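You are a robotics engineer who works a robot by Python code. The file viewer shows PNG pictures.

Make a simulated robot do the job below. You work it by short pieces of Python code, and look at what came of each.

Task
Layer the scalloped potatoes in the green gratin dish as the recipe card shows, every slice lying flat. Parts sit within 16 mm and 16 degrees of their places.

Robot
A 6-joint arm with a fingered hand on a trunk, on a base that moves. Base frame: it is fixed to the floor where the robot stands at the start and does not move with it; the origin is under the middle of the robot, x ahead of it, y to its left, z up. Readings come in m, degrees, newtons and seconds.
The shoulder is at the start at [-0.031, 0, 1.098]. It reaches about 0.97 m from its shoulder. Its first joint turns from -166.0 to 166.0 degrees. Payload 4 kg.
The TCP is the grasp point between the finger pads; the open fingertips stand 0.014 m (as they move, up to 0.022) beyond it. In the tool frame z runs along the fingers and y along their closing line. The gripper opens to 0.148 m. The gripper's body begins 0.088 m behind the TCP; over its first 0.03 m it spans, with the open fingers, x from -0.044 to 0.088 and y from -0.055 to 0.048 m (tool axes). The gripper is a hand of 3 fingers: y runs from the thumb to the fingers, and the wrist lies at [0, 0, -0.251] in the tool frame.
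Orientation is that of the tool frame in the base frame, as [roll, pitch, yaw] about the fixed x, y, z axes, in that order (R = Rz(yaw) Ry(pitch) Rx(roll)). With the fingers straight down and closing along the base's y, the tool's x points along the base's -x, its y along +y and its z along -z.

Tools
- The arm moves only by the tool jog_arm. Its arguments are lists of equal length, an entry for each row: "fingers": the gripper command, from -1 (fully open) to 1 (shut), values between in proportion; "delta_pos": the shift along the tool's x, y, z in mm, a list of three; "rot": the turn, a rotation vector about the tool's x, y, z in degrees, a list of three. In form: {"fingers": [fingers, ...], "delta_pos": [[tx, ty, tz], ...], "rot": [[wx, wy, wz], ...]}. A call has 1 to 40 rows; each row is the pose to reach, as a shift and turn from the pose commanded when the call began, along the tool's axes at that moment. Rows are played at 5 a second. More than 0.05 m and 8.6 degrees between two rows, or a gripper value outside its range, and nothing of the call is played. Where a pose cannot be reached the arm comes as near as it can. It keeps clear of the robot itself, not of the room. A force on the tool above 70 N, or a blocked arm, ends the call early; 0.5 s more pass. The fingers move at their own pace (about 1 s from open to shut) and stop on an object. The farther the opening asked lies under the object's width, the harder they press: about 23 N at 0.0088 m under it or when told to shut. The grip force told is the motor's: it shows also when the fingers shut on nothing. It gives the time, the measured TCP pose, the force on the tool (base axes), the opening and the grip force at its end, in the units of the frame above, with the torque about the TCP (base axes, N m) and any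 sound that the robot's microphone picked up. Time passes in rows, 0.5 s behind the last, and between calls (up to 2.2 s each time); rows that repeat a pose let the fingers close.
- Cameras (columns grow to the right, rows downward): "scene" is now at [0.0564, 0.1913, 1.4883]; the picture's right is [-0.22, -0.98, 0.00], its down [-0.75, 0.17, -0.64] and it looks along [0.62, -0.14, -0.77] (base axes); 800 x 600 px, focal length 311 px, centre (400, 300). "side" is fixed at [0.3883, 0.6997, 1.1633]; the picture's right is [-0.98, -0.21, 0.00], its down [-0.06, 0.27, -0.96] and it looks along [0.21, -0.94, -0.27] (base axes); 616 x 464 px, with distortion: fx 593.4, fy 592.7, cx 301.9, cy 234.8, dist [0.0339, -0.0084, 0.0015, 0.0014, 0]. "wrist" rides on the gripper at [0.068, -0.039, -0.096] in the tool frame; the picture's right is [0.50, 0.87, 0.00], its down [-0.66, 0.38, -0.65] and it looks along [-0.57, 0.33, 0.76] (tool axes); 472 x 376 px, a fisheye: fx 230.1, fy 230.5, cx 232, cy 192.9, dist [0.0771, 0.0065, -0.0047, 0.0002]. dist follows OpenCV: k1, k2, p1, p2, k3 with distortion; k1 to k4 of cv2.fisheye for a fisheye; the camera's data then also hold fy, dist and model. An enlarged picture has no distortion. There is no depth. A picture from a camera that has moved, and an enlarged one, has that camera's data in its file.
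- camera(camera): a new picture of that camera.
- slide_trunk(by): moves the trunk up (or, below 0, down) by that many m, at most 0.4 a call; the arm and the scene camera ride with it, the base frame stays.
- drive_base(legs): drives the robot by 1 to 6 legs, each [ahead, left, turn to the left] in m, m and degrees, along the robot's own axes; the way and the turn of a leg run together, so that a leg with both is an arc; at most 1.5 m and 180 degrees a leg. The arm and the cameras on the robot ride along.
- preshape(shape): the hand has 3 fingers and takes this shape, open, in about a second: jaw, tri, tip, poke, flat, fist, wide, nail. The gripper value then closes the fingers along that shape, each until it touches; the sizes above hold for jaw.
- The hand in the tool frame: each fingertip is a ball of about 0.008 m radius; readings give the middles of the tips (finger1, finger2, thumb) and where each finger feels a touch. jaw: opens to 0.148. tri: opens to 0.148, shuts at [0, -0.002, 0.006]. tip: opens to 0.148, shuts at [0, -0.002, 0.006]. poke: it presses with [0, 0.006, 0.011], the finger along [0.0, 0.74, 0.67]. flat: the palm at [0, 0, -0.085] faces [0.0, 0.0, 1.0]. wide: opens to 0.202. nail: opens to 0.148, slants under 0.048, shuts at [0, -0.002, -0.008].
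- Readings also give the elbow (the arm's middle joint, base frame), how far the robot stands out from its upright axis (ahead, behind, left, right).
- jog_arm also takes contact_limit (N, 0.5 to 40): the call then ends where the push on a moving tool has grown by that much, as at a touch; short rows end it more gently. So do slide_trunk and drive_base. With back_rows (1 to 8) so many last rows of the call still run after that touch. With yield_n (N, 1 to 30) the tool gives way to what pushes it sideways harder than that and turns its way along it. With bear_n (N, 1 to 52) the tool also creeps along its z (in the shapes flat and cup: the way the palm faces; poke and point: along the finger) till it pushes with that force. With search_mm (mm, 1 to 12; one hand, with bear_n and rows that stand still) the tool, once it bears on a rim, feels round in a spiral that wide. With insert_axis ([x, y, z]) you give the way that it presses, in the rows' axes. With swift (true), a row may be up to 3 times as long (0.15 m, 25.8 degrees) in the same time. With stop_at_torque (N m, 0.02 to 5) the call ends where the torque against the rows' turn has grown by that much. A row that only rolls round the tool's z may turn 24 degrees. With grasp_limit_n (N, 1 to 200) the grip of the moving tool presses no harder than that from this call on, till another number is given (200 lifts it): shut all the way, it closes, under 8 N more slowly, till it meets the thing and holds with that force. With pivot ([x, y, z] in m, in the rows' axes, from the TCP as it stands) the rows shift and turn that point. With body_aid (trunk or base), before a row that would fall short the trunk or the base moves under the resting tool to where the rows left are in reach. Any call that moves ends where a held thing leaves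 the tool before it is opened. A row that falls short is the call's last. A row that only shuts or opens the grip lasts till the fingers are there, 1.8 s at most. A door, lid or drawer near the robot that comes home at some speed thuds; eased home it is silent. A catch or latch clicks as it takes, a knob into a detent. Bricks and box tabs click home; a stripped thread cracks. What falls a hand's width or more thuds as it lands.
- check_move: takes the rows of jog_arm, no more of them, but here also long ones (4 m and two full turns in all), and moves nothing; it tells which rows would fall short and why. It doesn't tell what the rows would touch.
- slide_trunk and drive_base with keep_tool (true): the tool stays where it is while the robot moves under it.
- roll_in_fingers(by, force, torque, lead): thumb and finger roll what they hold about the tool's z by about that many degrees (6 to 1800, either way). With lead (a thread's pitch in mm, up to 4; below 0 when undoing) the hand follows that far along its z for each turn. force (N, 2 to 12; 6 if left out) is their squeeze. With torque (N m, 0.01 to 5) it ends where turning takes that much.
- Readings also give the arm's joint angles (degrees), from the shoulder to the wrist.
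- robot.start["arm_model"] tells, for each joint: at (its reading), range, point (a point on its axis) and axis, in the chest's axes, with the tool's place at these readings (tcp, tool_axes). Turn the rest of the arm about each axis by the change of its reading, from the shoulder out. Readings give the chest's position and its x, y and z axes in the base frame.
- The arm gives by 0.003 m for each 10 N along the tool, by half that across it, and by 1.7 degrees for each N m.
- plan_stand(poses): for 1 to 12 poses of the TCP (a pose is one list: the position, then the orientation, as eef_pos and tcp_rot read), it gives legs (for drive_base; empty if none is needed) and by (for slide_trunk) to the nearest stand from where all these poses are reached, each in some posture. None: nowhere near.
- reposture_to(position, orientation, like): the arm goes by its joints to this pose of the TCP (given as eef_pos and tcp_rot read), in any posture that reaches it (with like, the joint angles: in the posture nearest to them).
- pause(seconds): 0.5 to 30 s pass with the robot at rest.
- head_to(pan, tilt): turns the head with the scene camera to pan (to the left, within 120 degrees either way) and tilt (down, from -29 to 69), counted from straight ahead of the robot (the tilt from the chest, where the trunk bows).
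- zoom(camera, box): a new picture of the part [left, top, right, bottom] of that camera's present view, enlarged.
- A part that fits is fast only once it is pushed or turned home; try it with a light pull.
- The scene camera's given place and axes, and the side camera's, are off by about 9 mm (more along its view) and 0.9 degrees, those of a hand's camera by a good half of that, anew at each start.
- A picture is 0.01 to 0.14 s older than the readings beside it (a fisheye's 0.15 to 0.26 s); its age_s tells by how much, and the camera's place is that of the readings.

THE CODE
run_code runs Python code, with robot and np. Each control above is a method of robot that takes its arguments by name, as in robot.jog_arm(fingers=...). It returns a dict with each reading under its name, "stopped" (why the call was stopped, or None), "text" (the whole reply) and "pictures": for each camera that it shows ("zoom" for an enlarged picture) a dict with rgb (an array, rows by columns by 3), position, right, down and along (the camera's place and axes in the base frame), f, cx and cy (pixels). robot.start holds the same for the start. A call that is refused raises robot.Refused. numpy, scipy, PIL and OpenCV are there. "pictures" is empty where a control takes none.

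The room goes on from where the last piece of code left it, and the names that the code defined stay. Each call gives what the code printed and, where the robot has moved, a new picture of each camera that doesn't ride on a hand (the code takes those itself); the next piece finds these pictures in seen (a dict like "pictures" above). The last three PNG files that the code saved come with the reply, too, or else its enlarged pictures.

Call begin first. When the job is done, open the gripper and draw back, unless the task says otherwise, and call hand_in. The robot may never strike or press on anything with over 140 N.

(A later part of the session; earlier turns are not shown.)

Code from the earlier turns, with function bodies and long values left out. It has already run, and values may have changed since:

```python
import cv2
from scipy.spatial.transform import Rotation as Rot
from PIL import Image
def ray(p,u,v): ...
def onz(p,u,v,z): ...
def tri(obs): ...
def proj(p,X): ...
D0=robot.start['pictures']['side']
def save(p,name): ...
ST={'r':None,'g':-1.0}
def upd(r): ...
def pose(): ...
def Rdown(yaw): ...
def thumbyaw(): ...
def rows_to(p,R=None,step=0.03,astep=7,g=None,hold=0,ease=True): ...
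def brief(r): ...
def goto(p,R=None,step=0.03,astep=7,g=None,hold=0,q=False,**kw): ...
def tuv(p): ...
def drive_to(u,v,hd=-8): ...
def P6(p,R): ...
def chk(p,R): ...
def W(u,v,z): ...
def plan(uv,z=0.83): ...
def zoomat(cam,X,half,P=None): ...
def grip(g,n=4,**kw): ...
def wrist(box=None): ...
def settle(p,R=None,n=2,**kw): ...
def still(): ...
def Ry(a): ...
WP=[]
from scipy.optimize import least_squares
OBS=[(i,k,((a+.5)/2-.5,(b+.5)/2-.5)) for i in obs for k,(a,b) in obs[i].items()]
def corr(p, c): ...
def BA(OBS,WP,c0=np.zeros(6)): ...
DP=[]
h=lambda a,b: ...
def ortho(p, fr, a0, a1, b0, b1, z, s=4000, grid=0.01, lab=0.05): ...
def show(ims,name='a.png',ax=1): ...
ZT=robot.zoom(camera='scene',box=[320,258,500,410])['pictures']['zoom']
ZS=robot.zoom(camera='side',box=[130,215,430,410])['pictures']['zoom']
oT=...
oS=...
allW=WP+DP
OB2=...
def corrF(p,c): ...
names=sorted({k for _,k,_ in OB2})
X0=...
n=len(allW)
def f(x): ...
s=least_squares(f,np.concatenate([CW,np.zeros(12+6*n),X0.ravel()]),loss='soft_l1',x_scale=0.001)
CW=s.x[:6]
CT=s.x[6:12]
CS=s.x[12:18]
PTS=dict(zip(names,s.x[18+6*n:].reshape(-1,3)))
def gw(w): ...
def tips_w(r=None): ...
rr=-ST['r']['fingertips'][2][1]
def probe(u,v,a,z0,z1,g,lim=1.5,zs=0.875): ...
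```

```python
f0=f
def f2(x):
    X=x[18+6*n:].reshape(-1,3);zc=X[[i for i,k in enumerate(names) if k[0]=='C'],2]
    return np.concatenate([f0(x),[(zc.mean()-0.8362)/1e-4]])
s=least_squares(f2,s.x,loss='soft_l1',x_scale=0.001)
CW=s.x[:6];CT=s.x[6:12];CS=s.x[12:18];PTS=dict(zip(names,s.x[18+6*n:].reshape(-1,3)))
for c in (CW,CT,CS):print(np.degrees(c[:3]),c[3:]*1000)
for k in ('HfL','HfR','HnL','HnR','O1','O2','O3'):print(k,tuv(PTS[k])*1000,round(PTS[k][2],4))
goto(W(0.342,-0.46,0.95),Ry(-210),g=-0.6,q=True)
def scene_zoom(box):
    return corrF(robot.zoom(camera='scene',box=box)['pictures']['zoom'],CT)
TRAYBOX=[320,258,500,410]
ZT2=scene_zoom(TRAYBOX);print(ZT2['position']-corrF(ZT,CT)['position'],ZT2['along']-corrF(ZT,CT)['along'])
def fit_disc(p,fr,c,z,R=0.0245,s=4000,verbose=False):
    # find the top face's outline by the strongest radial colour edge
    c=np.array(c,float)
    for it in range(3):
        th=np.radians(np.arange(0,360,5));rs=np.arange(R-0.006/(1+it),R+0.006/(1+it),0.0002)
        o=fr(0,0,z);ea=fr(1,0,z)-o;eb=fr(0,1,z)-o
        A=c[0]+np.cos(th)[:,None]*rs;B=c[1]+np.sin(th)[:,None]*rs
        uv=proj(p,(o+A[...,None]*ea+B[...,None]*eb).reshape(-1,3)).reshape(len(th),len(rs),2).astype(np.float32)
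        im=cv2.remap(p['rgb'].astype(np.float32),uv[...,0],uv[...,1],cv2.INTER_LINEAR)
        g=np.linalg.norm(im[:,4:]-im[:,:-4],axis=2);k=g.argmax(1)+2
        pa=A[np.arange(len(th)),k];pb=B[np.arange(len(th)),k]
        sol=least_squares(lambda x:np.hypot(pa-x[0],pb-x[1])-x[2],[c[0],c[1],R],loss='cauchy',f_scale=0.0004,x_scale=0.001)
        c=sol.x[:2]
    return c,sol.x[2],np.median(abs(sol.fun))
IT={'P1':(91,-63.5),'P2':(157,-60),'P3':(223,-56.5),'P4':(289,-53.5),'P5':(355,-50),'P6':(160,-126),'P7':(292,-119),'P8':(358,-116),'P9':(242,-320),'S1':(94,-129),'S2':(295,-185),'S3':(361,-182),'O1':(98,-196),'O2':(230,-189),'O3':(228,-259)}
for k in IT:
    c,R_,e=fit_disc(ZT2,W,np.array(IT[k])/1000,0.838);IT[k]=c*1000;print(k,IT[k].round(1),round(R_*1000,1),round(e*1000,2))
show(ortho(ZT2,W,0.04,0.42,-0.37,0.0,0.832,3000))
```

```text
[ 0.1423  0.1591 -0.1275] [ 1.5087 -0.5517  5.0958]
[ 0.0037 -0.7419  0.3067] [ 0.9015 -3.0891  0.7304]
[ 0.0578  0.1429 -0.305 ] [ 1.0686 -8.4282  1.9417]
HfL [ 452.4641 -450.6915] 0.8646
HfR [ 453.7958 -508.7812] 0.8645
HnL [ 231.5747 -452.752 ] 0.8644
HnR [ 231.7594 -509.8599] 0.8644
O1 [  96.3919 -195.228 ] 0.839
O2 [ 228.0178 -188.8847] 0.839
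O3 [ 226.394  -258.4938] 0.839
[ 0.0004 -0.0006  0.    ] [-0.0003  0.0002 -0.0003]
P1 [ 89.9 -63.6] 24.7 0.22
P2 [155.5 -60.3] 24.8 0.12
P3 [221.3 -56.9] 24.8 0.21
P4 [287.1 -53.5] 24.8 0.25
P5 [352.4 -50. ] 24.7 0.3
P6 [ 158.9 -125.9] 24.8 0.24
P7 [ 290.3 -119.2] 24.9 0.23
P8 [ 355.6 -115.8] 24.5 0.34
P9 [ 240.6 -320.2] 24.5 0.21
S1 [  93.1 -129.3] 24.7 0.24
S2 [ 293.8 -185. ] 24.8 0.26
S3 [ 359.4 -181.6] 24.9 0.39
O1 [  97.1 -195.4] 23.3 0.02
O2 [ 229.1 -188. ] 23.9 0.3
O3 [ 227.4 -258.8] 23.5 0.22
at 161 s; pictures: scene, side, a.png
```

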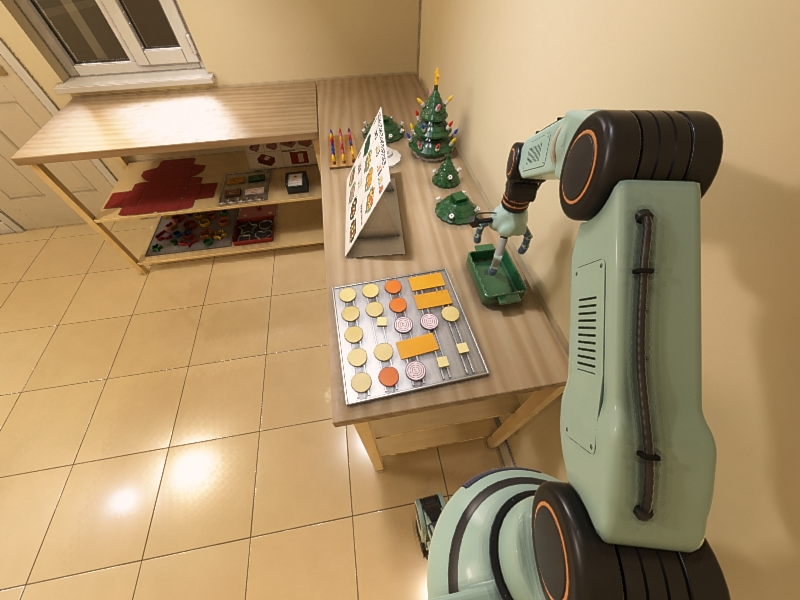

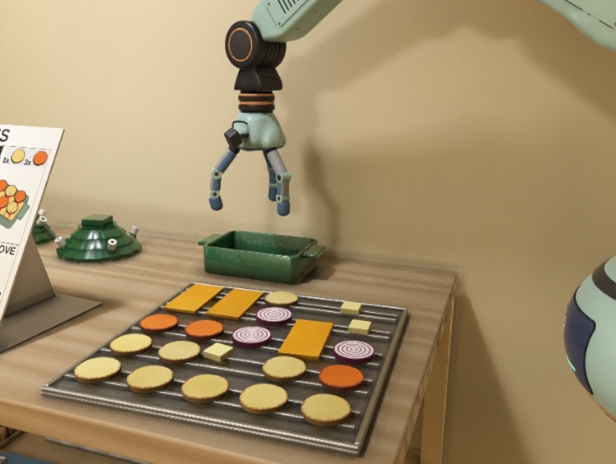

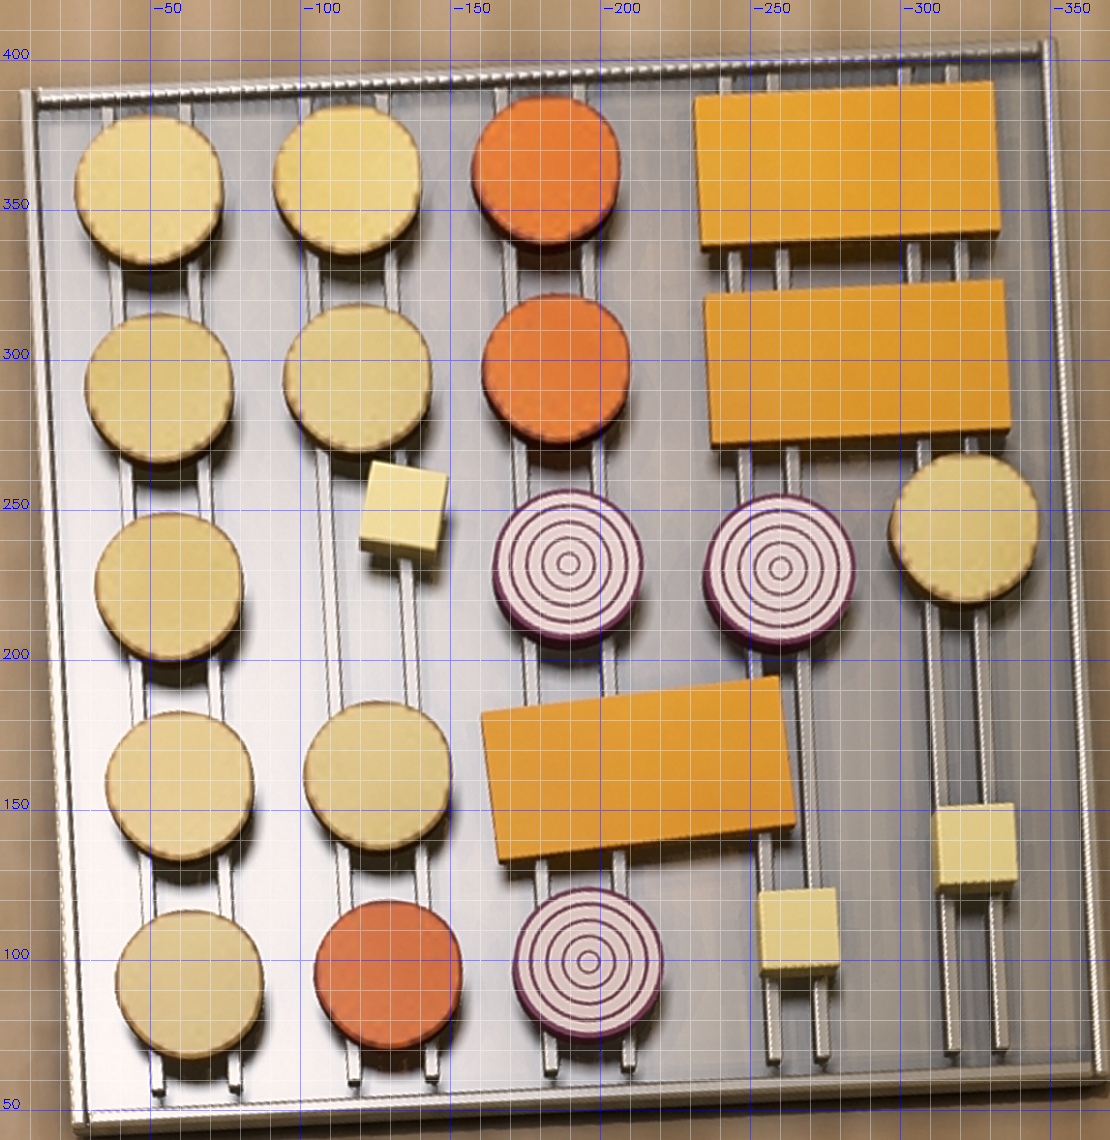

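```python
DC=np.array([0.3425,-0.4808]);DYAW=0.3
def D(a,b,z):
    c,s_=np.cos(np.radians(DYAW)),np.sin(np.radians(DYAW));return W(DC[0]+c*a-s_*b,DC[1]+s_*a+c*b,z)
def dab(X):
    d=tuv(X)-DC;c,s_=np.cos(np.radians(DYAW)),np.sin(np.radians(DYAW));return np.array([c*d[0]+s_*d[1],-s_*d[0]+c*d[1]])
still();pw=corr(wrist(),CW)
DISHBOX=[455,232,545,316]
ZD=scene_zoom(DISHBOX)
show([ortho(q,D,-0.12,0.12,-0.075,0.075,0.8652,3000) for q in [corr(DP[0],CW),corr(DP[2],CW),pw,ZD]])
# card: rectify the top view by the outer outline of the dish
src=np.float32([[228,189],[546,245],[520,460],[200,401]]);dst=np.float32([[-91.5,-63],[91.5,-63],[91.5,63],[-91.5,63]])
Hc=cv2.getPerspectiveTransform(src,dst)
print(cv2.perspectiveTransform(np.float32([[[277,306],[371,324],[467,342],[283,259],[270,353],[378,276],[365,371],[474,294],[462,390],[242,212],[525,262],[501,438],[221,385]]]),Hc)[0].round(1))
```

```text
[[-55.    0. ]
 [ -0.8   0.6]
 [ 54.1   1. ]
 [-55.1 -27.9]
 [-55.5  27.9]
 [ -0.3 -27.8]
 [ -0.9  28.3]
 [ 54.7 -27.3]
 [ 54.6  29.1]
 [-81.8 -51. ]
 [ 81.  -51. ]
 [ 79.5  52.5]
 [-80.8  51.6]]
at 161 s; pictures: scene, side, a.png
```

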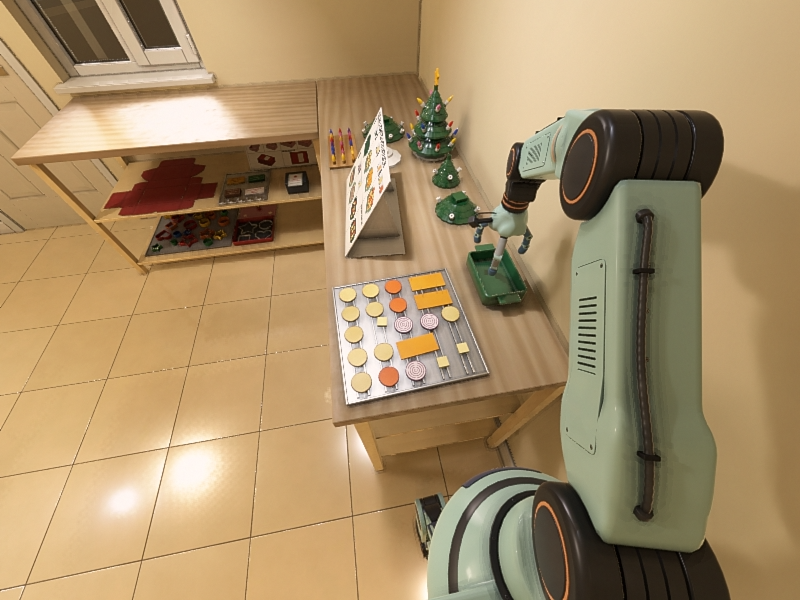

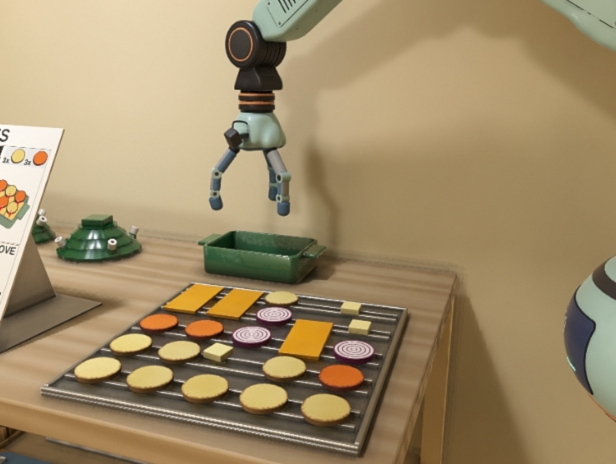

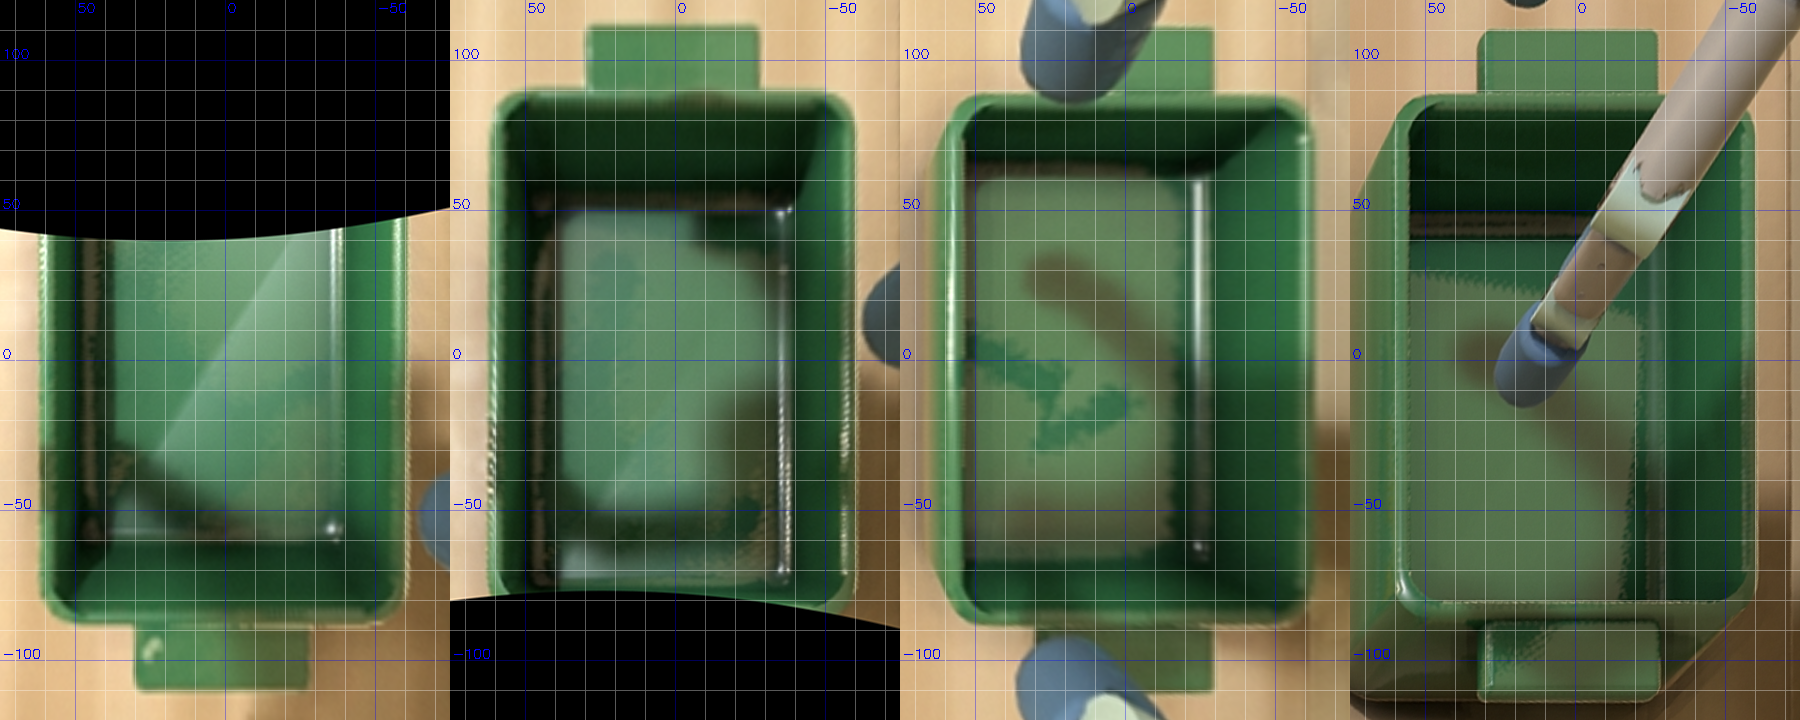

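```python
DC=np.array([0.3425,-0.4800]);DYAW=0.4
EST={'p':pose()[0],'R':pose()[1]}
def meas():
    r=ST['r'];return np.array(r['eef_pos'],float),Rot.from_euler('xyz',r['tcp_rot'],degrees=True)
def pose():return EST['p'].copy(),EST['R']
def fuse(p,R,K=0.3):
    pm,Rm=meas()
    if np.linalg.norm(pm-p)>0.004:print('  (pose off by',((pm-p)*1000).round(1),')')
    EST['p']=p+K*(pm-p);EST['R']=R*Rot.from_rotvec(K*(R.inv()*Rm).as_rotvec())
def goto(p,R=None,step=0.025,astep=6,g=None,hold=1,q=True,K=0.3,**kw):
    p0,R0=pose();p=np.array(p,float)
    if R is None:R=R0
    d=R0.inv().apply(p-p0)*1000;w=(R0.inv()*R).as_rotvec(degrees=True)
    L=np.linalg.norm(d)/1000/step;A=np.linalg.norm(w)/astep
    n_=int(max(1,np.ceil(max(L,A))));ts=np.arange(1,n_+1)/n_
    if n_>=2 and 'contact_limit' not in kw:
        wts=np.array([0.35,0.75]+[1.0]*(n_-1)+[0.7,0.3]);ts=np.cumsum(wts)/wts.sum()
    if 'contact_limit' in kw:hold=0
    ts=list(ts)+[1.0]*hold
    if g is not None:ST['g']=g
    r=upd(robot.jog_arm(fingers=[float(ST['g'])]*len(ts),delta_pos=[(d*t).tolist() for t in ts],rot=[(w*t).tolist() for t in ts],**kw))
    if r['stopped']:
        pm=meas()[0];e=p-p0;t=np.clip((pm-p0)@e/max(e@e,1e-12),0,1);fuse(p0+t*e,R0*Rot.from_rotvec(np.radians(w)*t),0.15)
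    else:fuse(p,R,K)
    if not q or r['stopped']:brief(r)
    return r
def turn_to(a,p=None,**kw):
    # a: thumb direction in the table frame, kept within -335..-30 so the wrist never winds the wrong way
    cur=thumbyaw()+8
    while cur>-10:cur-=360
    p0=pose()[0];p=p0 if p is None else np.array(p)
    k=int(np.ceil(abs(a-cur)/150)) or 1
    for i in range(1,k+1):r=goto(p0+(p-p0)*i/k,Ry(cur+(a-cur)*i/k),**kw)
    return r
def touches(r=None):
    r=r or ST['r'];t=r.get('touch');return None if t is None else [None if k is None else np.round(np.array(k)*1000,1).tolist() for k in t]
def rep(tag=''):
    r=ST['r'];print(tag,'z %.4f/%.4f'%(pose()[0][2],meas()[0][2]),'F',r['contact_force'],'w',r['width'],'gf',r['grip_force'],'touch',touches(),'tips',np.round(np.array(r['fingertips'])*1000,1).tolist(),r.get('sound',''))
def Wm(u,v,z):return W(u/1000,v/1000,z)
def Dm(a,b,z):return D(a/1000,b/1000,z)
def w2x(name):
    p=wrist();Image.fromarray(p['rgb']).resize((944,752),Image.LANCZOS).save(name);return corr(p,CW)
def sidez(X,half,name):
    z=zoomat('side',X,half,corrF(D0,CS));save(z,name);return corrF(z,CS)
c=IT['P1']
turn_to(-177,Wm(*c,0.92),g=gw(0.059));goto(Wm(*c,0.856));rep('above')
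goto(Wm(*c,0.8430),step=0.003,contact_limit=2.5);rep('down')
still();w2x('a.png');sidez(Wm(*c,0.85),70,'b.png')
```

```text
above z 0.8559/0.8558 F [0.1, -0.3, 1.4] w 0.0593 gf 0.0 touch None tips [[32.3, 19.0, 6.0], [-32.4, 19.1, 6.7], [-0.2, -38.1, 6.5]] 
t 169.3 pos [0.4758, 0.1772, 0.8454] rot [179.8, 0.1, 84.7] F [0.5, 0.0, 0.5] w 0.0596 gf 0.1 stop stopped in row 5: the force on the tool changed by as much as was asked; the commanded pose now lies on the row's line, as far along as the tool got
down z 0.8454/0.8454 F [0.5, 0.0, 0.5] w 0.0596 gf 0.1 touch [None, None, [0.5, -40.8, 13.7]] tips [[32.3, 19.0, 6.0], [-32.4, 19.1, 6.7], [-0.2, -38.1, 6.5]]
at 170 s; pictures: scene, side, a.png, b.png
```

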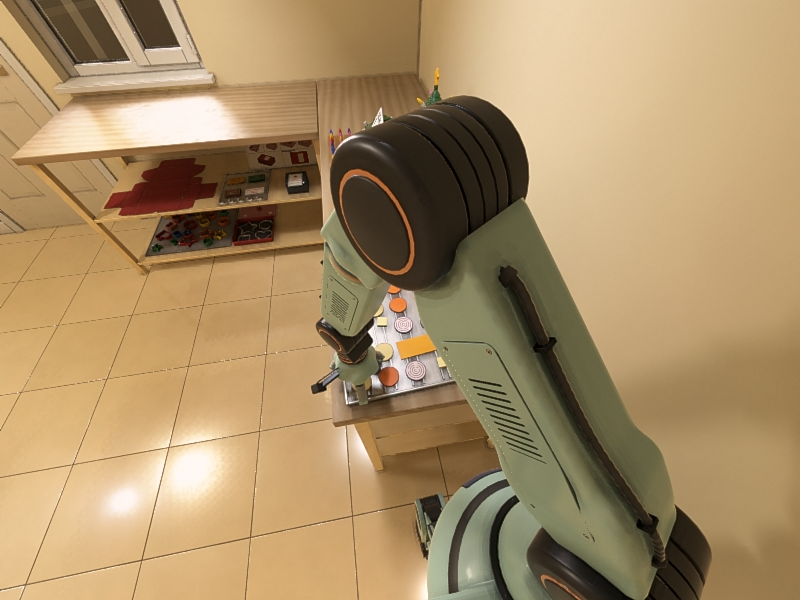

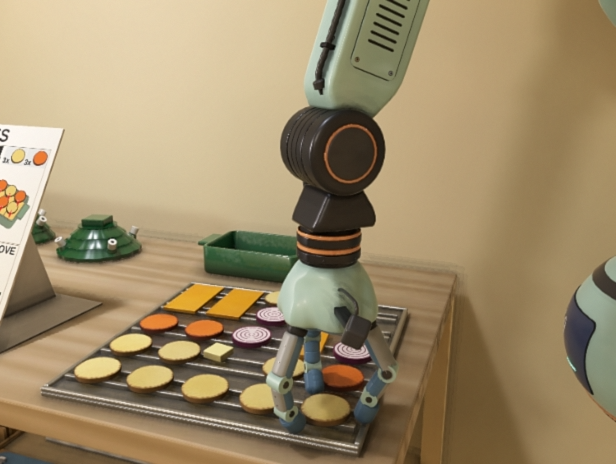

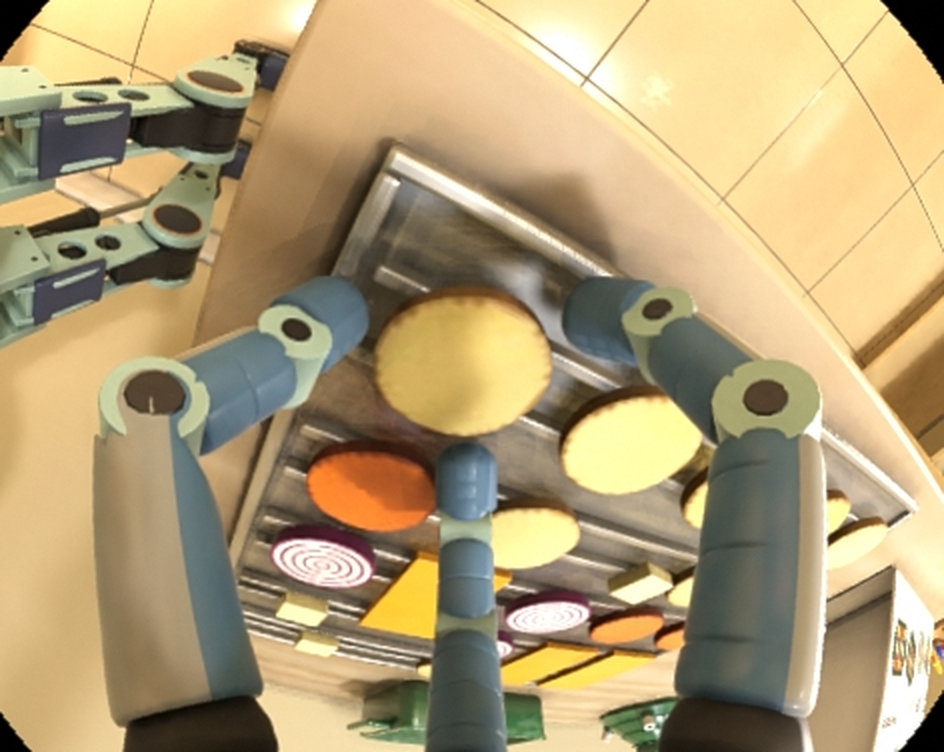

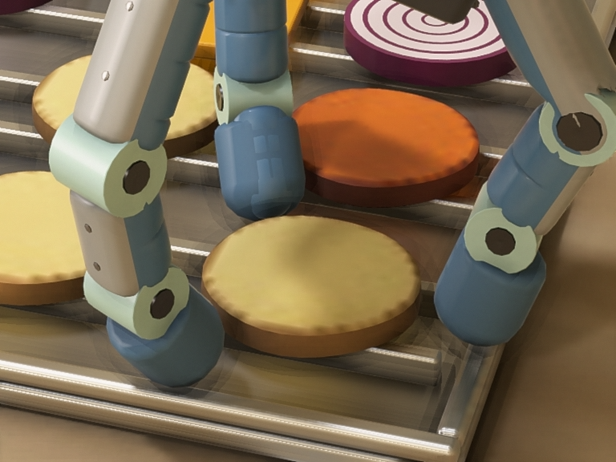

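```python
grip(gw(0.052),2);rep('narrow')
goto(Wm(*c,0.8428),step=0.001,contact_limit=2.5);rep('down')
grip(gw(0.040),5,grasp_limit_n=6);rep('shut')
goto(pose()[0]+[0,0,0.008],step=0.004);rep('lift')
upd(robot.pause(seconds=2));rep('wait')
PH=w2x('a.png');SH=sidez(Wm(*c,0.85),70,'b.png')
```

```text
narrow z 0.8454/0.8452 F [0.9, 0.5, 0.4] w 0.0515 gf 0.1 touch None tips [[29.2, 17.5, 5.6], [-27.8, 17.6, 6.0], [-0.5, -33.9, 6.1]] 
down z 0.8428/0.8427 F [-0.1, -0.4, 0.5] w 0.052 gf 0.0 touch [None, None, [-2.3, -37.6, 12.1]] tips [[30.3, 16.5, 6.1], [-29.6, 16.5, 6.2], [-0.3, -32.7, 6.8]] 
shut z 0.8428/0.8423 F [0.2, -0.1, 0.1] w 0.0461 gf 6.0 touch [[21.9, 11.9, 6.8], [-22.0, 11.9, 6.5], [0.1, -23.6, 5.4]] tips [[25.9, 15.3, 5.7], [-26.1, 14.7, 6.4], [0.3, -29.4, 6.0]] 
lift z 0.8508/0.8510 F [-0.9, -0.6, 1.0] w 0.0461 gf 5.6 touch [[21.6, 12.1, 5.7], [-21.6, 11.8, 5.7], [0.6, -23.9, 6.3]] tips [[25.9, 15.3, 5.7], [-26.1, 14.7, 6.4], [0.3, -29.4, 6.0]] 
wait z 0.8508/0.8509 F [-0.5, -0.5, 0.5] w 0.0469 gf 5.8 touch [[22.2, 12.4, 4.8], [-21.9, 11.8, 6.4], [-0.4, -25.4, 5.5]] tips [[26.4, 14.9, 5.1], [-26.1, 14.7, 6.4], [0.3, -29.4, 6.0]]
at 177 s; pictures: scene, side, a.png, b.png
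```

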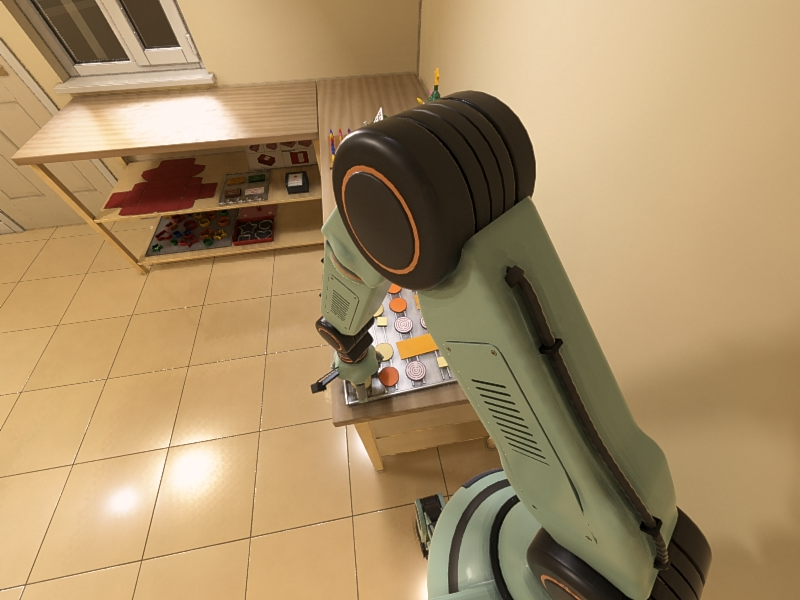

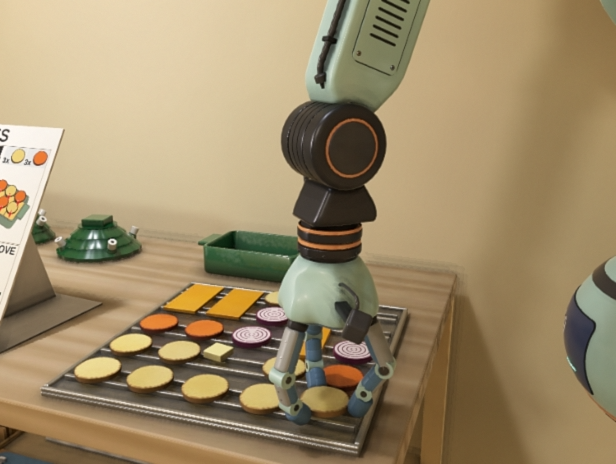

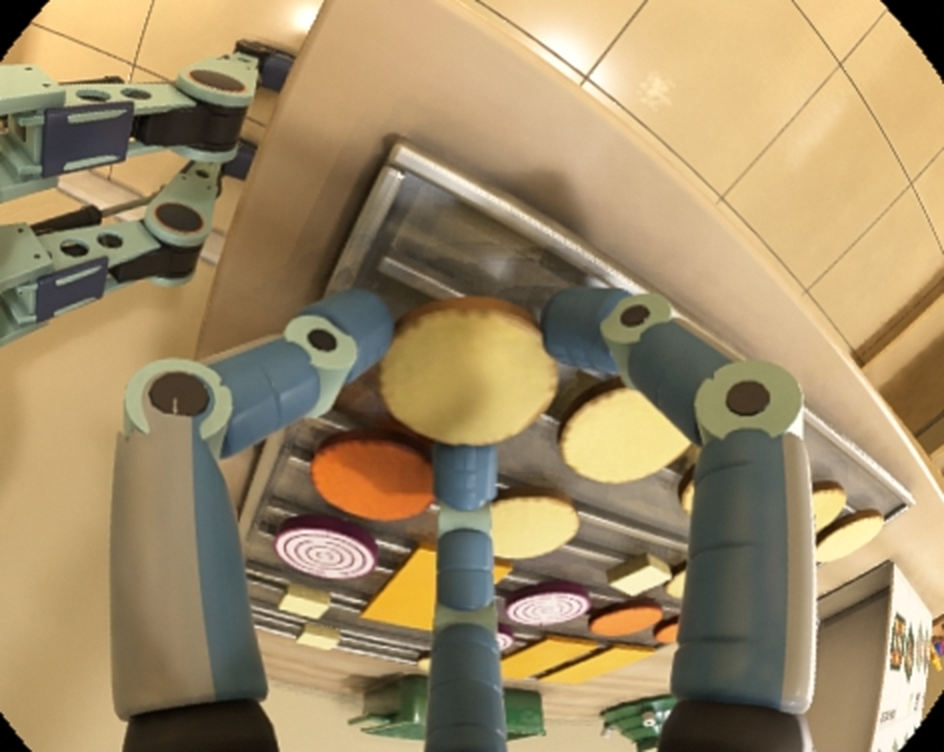

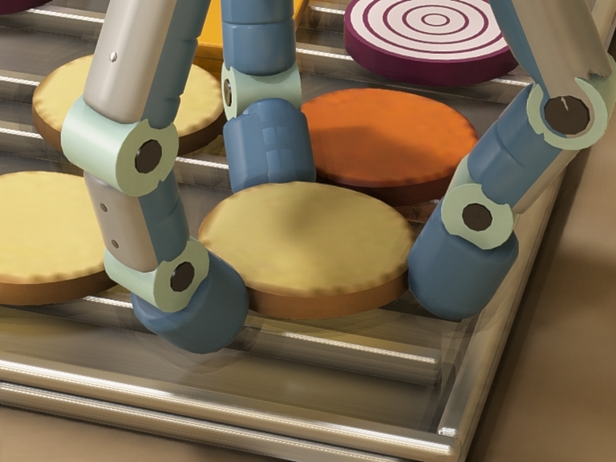

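```python
ZC=0.905
def up(z=ZC,**kw):
    p=pose()[0];p[2]=z;return goto(p,**kw)
def held():
    t=ST['r'].get('touch');return t is not None and sum(k is not None for k in t)>=2 and ST['r']['grip_force']>1.5
def lower(a,b,yaw,z,zpre=None):
    up(step=0.02);assert held()
    turn_to(yaw,Dm(a,b,ZC));assert held()
    goto(Dm(a,b,0.872),step=0.012)
    r=goto(Dm(a,b,z),step=0.004,contact_limit=2.5);rep('low');return r
lower(26,-18,-150,0.8415)
still();w2x('a.png');sidez(Dm(0,0,0.86),80,'b.png')
```

```text
low z 0.8415/0.8414 F [-0.1, 0.2, 0.5] w 0.0456 gf 5.7 touch [[21.6, 12.0, 6.2], [-21.8, 11.7, 6.3], [-0.3, -23.7, 6.1]] tips [[26.2, 15.0, 5.2], [-27.2, 15.2, 6.4], [0.3, -29.4, 6.0]]
at 187 s; pictures: scene, side, a.png, b.png
```

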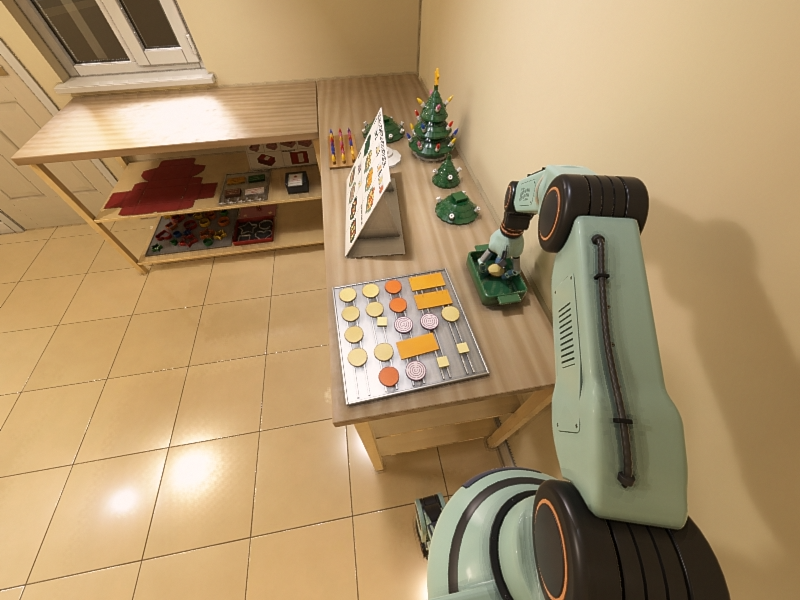

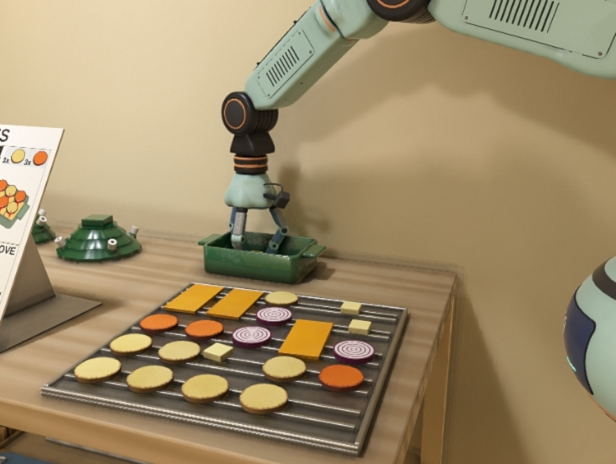

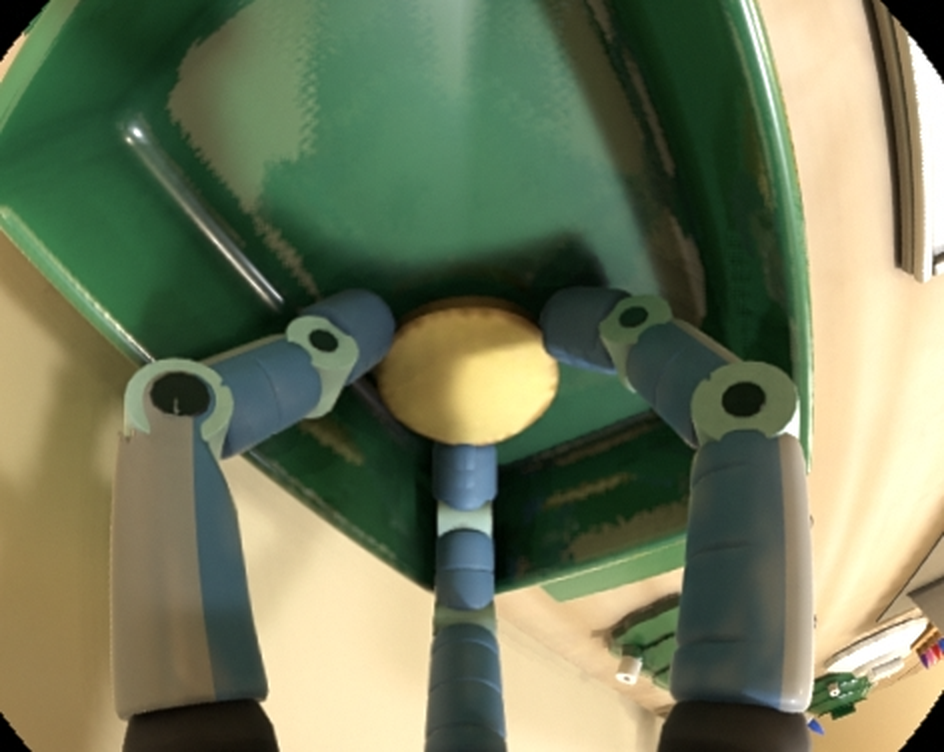

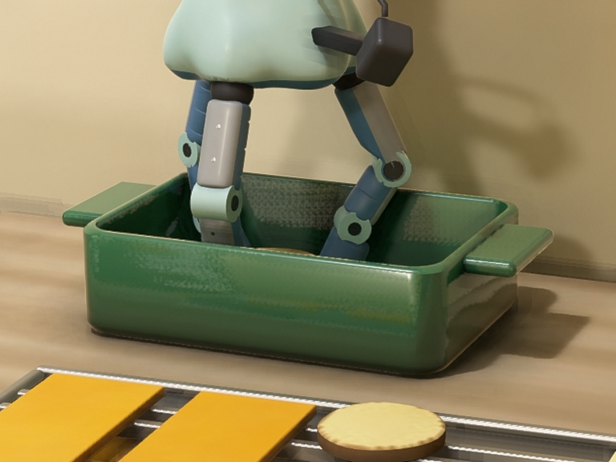

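```python
def release(w=0.053):
    r=grip(gw(w),4);rep('open')
    if 'sound' in r['text'] or 'heard' in r['text']:print(r['text'])
def look(z,yaw=None,zt=0.925,a=0,b=0,name='a.png',scene=True,marks=True):
    if pose()[0][2]<0.885:up(0.885,step=0.012)
    turn_to(-210 if yaw is None else yaw,Dm(a,b,zt),g=-0.7);still()
    pw=corr(wrist(),CW);out=[pw]
    if scene:out.append(scene_zoom(DISHBOX))
    ims=[ortho(q,D,-0.11,0.11,-0.075,0.075,z,3500) for q in out]
    if marks:
        for im in ims:
            for aa in(-53.5,0,53.5):
                for bb in(-27,0,27):cv2.drawMarker(im,(int((75-bb)*3.5),int((110-aa)*3.5)),(255,0,0),0,10,1)
    show(ims,name);return out
release()
L=look(0.831)
for q in L:print(fit_disc(q,D,(0.026,-0.018),0.831))
```

```text
open z 0.8415/0.8417 F [-1.6, -0.6, -0.1] w 0.0534 gf 0.0 touch None tips [[30.1, 17.1, 6.5], [-30.1, 16.5, 5.6], [-0.6, -34.1, 6.4]] 
(array([ 0.025, -0.018]), np.float64(0.02433973574071791), np.float64(0.00026341679103891215))
(array([ 0.0252, -0.0168]), np.float64(0.02464624531165232), np.float64(0.000454285818168124))
at 194 s; pictures: scene, side, a.png
```

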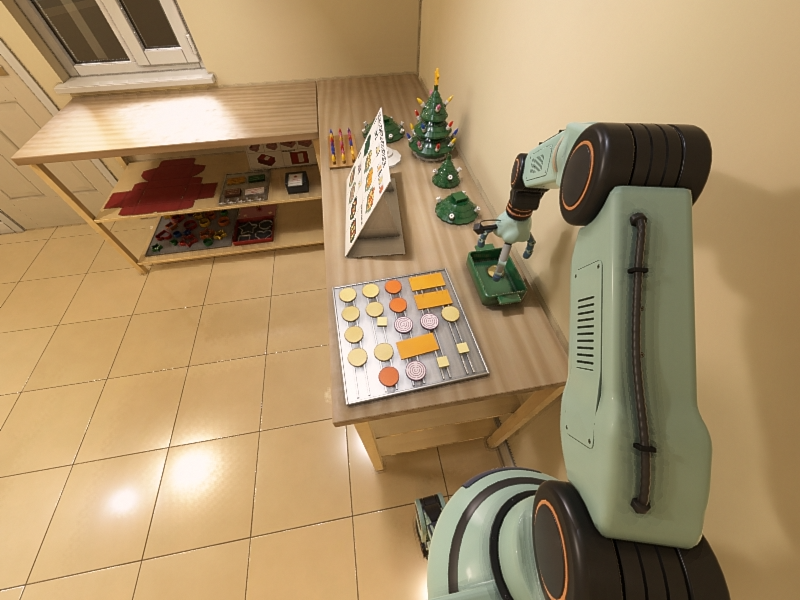

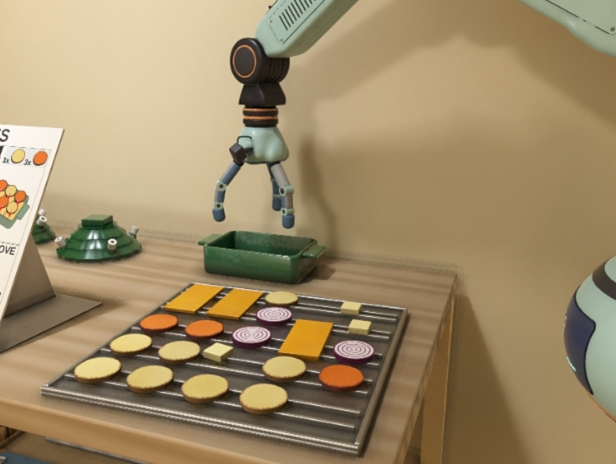

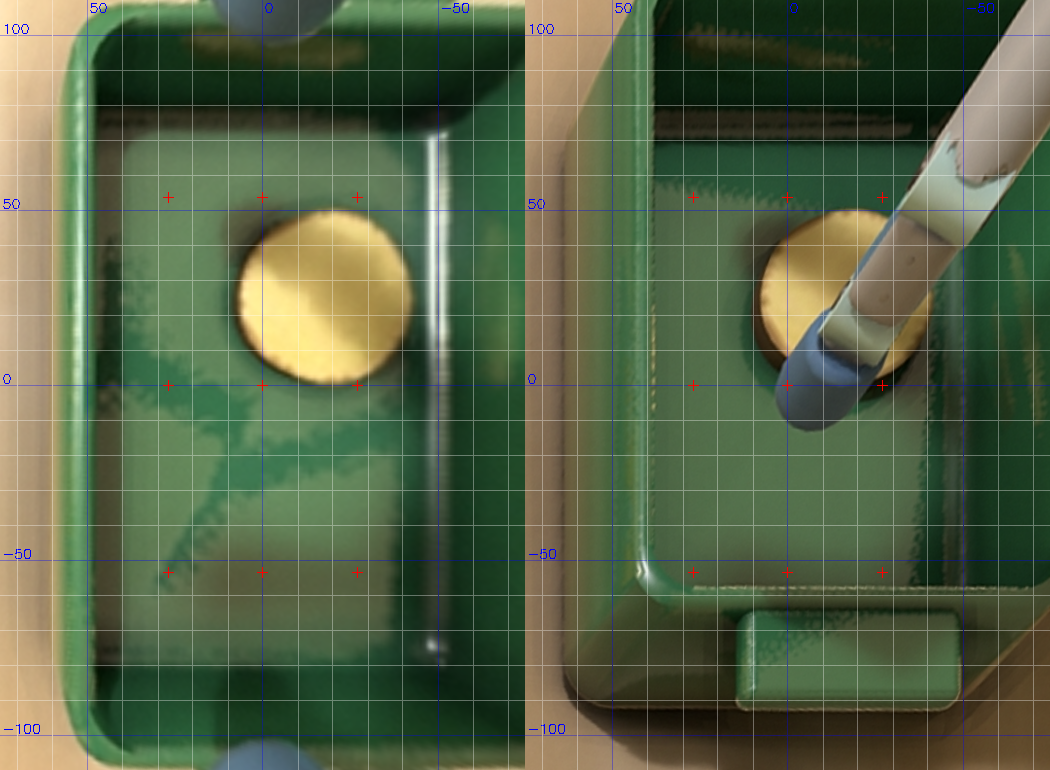

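```python
OFF=38.0
def nearest_yaw(d,prefer=None):
    # thumb yaws that put one finger in direction d; keep the camera off the wall side
    cur=thumbyaw()+8
    while cur>-10:cur-=360
    c=[d+120*k for k in range(-5,3) if -325<=d+120*k<=-75]
    c=[a for a in c if abs(((a-60+90)+180)%360-180)>40] or c
    return min(c,key=lambda a:abs(a-(cur if prefer is None else prefer)))
def push(c0,c1,z,w=0.013,off=None,gap=5,d=None,lim=2.0,stay=False):
    off=OFF if off is None else off
    c0=np.array(c0,float);c1=np.array(c1,float);e=(c1-c0)/np.linalg.norm(c1-c0)
    if d is None:d=np.degrees(np.arctan2(e[1],e[0]))
    n_=np.array([np.cos(np.radians(d)),np.sin(np.radians(d))])
    yaw=nearest_yaw(d+180+DYAW)
    s0=c0-n_*(off+gap);s1=c1-n_*off
    if pose()[0][2]<0.885:up(0.885,step=0.012)
    grip(gw(w),1);turn_to(yaw,Dm(*s0,0.885));goto(Dm(*s0,z+0.014),step=0.012)
    r=goto(Dm(*s0,z),step=0.003,contact_limit=2.0)
    if r['stopped']:
        rep('blocked');up(0.885,step=0.012);return False
    r=goto(Dm(*s1,z),step=0.003,contact_limit=lim);rep('pushed')
    if stay:return True
    goto(Dm(*(dab(pose()[0])*1000-n_*3),z+0.002),hold=0);up(0.885,step=0.012)
    return True
push((25,-18),(54,-28),0.8413,stay=True)
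still();q=w2x('b.png');print(fit_disc(q,D,(0.054,-0.028),0.831))
goto(pose()[0]+[-0.003,0,0.002]);L=look(0.831)
for q in L:print(fit_disc(q,D,(0.054,-0.028),0.831))
```

```text
t 202.6 pos [0.6603, -0.2754, 0.8423] rot [179.9, 0.3, 63.2] F [-0.6, 1.5, 0.7] w 0.0123 gf 0.0 stop stopped in row 5: the force on the tool changed by as much as was asked; the commanded pose now lies on the row's line, as far along as the tool got
pushed z 0.8418/0.8423 F [-0.6, 1.5, 0.7] w 0.0123 gf 0.0 touch [None, [-43.8, 24.1, -27.7], None] tips [[12.2, 7.4, 5.9], [-11.2, 6.5, 6.5], [0.1, -15.0, 5.4]] 
(array([ 0.0513, -0.0256]), np.float64(0.02375688345842338), np.float64(0.0007180882840950725))
(array([ 0.0496, -0.0243]), np.float64(0.02535638222691658), np.float64(0.0008703218356219521))
(array([ 0.0506, -0.0308]), np.float64(0.024336100034395482), np.float64(0.0007741015753567528))
at 207 s; pictures: scene, side, b.png, a.png
```

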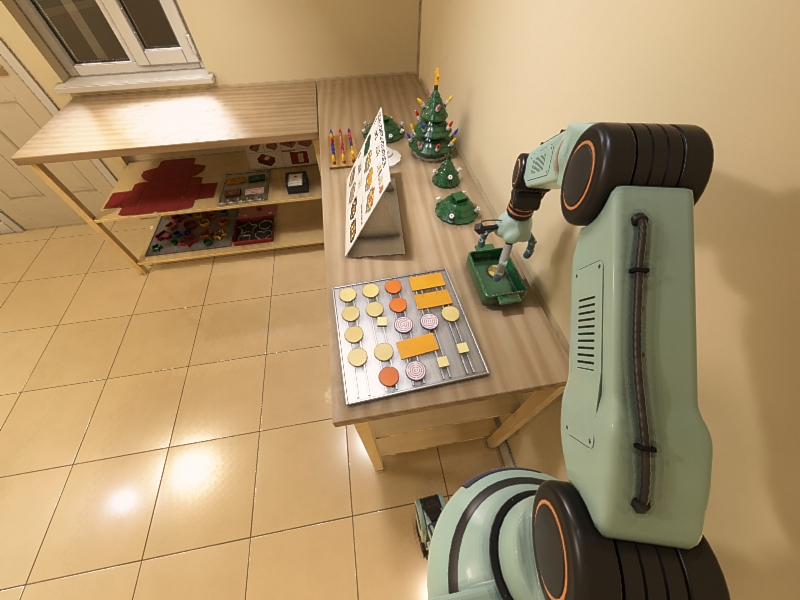

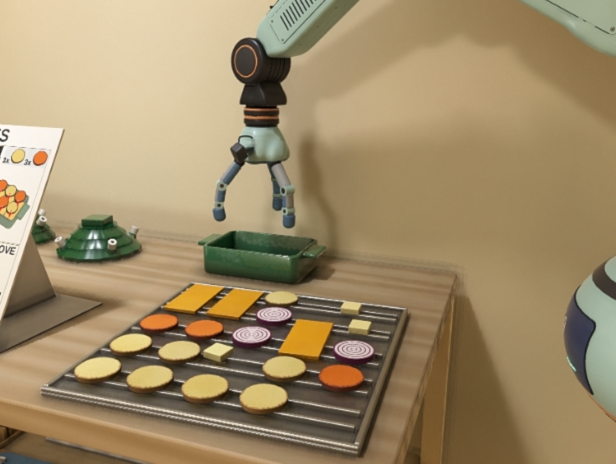

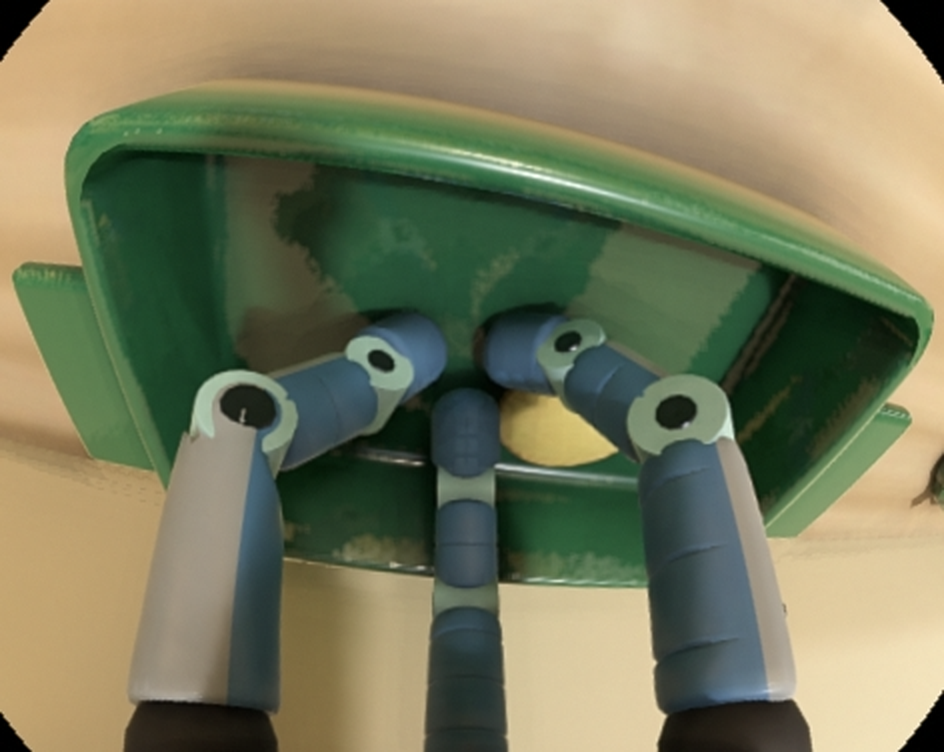

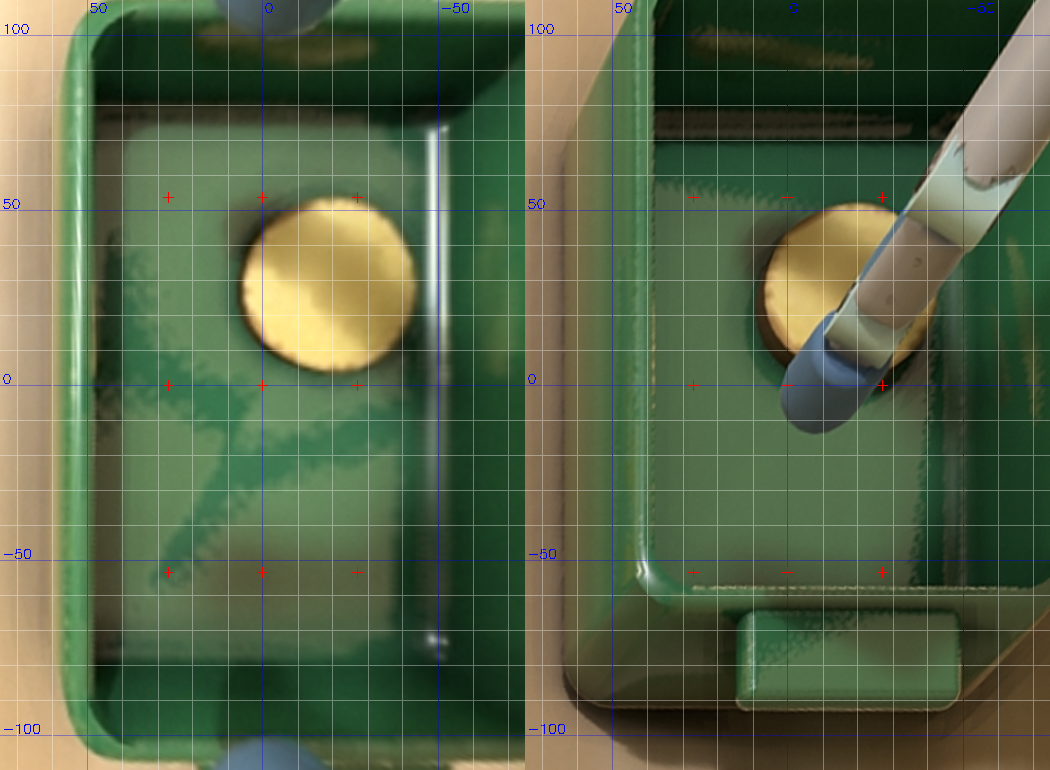

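```python
def drag(c0,c1,ztop,fr=Dm,offs=(0,0),fd=None,yaw=None,bear=2.0,w=0.004,zs=0.885,stay=False):
    c0=np.array(c0,float);c1=np.array(c1,float);offs=np.array(offs,float)
    if yaw is None:yaw=nearest_yaw(fd+DYAW)
    if pose()[0][2]<zs-0.001:up(zs,step=0.012)
    grip(gw(w),1);turn_to(yaw,fr(*(c0+offs),zs));goto(fr(*(c0+offs),ztop+0.0153+0.005),step=0.012)
    r=goto(fr(*(c0+offs),ztop+0.0153-0.003),step=0.001,contact_limit=1.5);rep('on top')
    p0,R0=pose();d=R0.inv().apply(fr(*c1,0)-fr(*c0,0))*1000
    n_=int(np.ceil(np.linalg.norm(d)/2.5));ts=[0,0]+list(np.arange(1,n_+1)/n_)+[1]
    r=upd(robot.jog_arm(fingers=[ST['g']]*len(ts),delta_pos=[(d*t).tolist() for t in ts],rot=[[0,0,0]]*len(ts),bear_n=bear))
    if r['stopped']:print(r['stopped'])
    p1=p0+R0.apply(d/1000);p1[2]=meas()[0][2];fuse(p1 if not r['stopped'] else meas()[0],R0);rep('dragged')
    if stay:return
    goto(pose()[0]+[0,0,0.006],step=0.003,hold=0);up(zs,step=0.012)
c0=fit_disc(L[0],D,(0.028,-0.019),0.831)[0]*1000;print(c0)
drag(c0,(54.5,-28),0.831,offs=(-11,6),fd=-40,stay=True)
q=w2x('b.png')
goto(pose()[0]+[0,0,0.006],step=0.003);L=look(0.831,a=15)
print(fit_disc(L[0],D,(0.054,-0.028),0.831))
```

```text
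[ 28.5802 -19.1986]
t 219.3 pos [0.6828, -0.2869, 0.8485] rot [179.8, -0.2, 102.3] F [0.2, -0.2, 0.5] w 0.0035 gf 0.0 stop stopped in row 5: the force on the tool changed by as much as was asked; the commanded pose now lies on the row's line, as far along as the tool got
on top z 0.8485/0.8485 F [0.2, -0.2, 0.5] w 0.0035 gf 0.0 touch [None, None, [-1.8, -10.5, 14.9]] tips [[8.6, 4.5, 6.2], [-8.7, 5.3, 6.1], [0.2, -10.0, 6.2]] 
dragged z 0.8491/0.8491 F [-0.5, 0.4, 0.9] w 0.0034 gf 0.1 touch [None, None, [-0.5, -11.0, 15.2]] tips [[8.6, 4.5, 6.2], [-8.0, 4.9, 5.8], [0.2, -10.0, 6.2]] 
(array([ 0.0539, -0.0304]), np.float64(0.023196142678381312), np.float64(0.0004071226477143728))
at 229 s; pictures: scene, side, b.png, a.png
```

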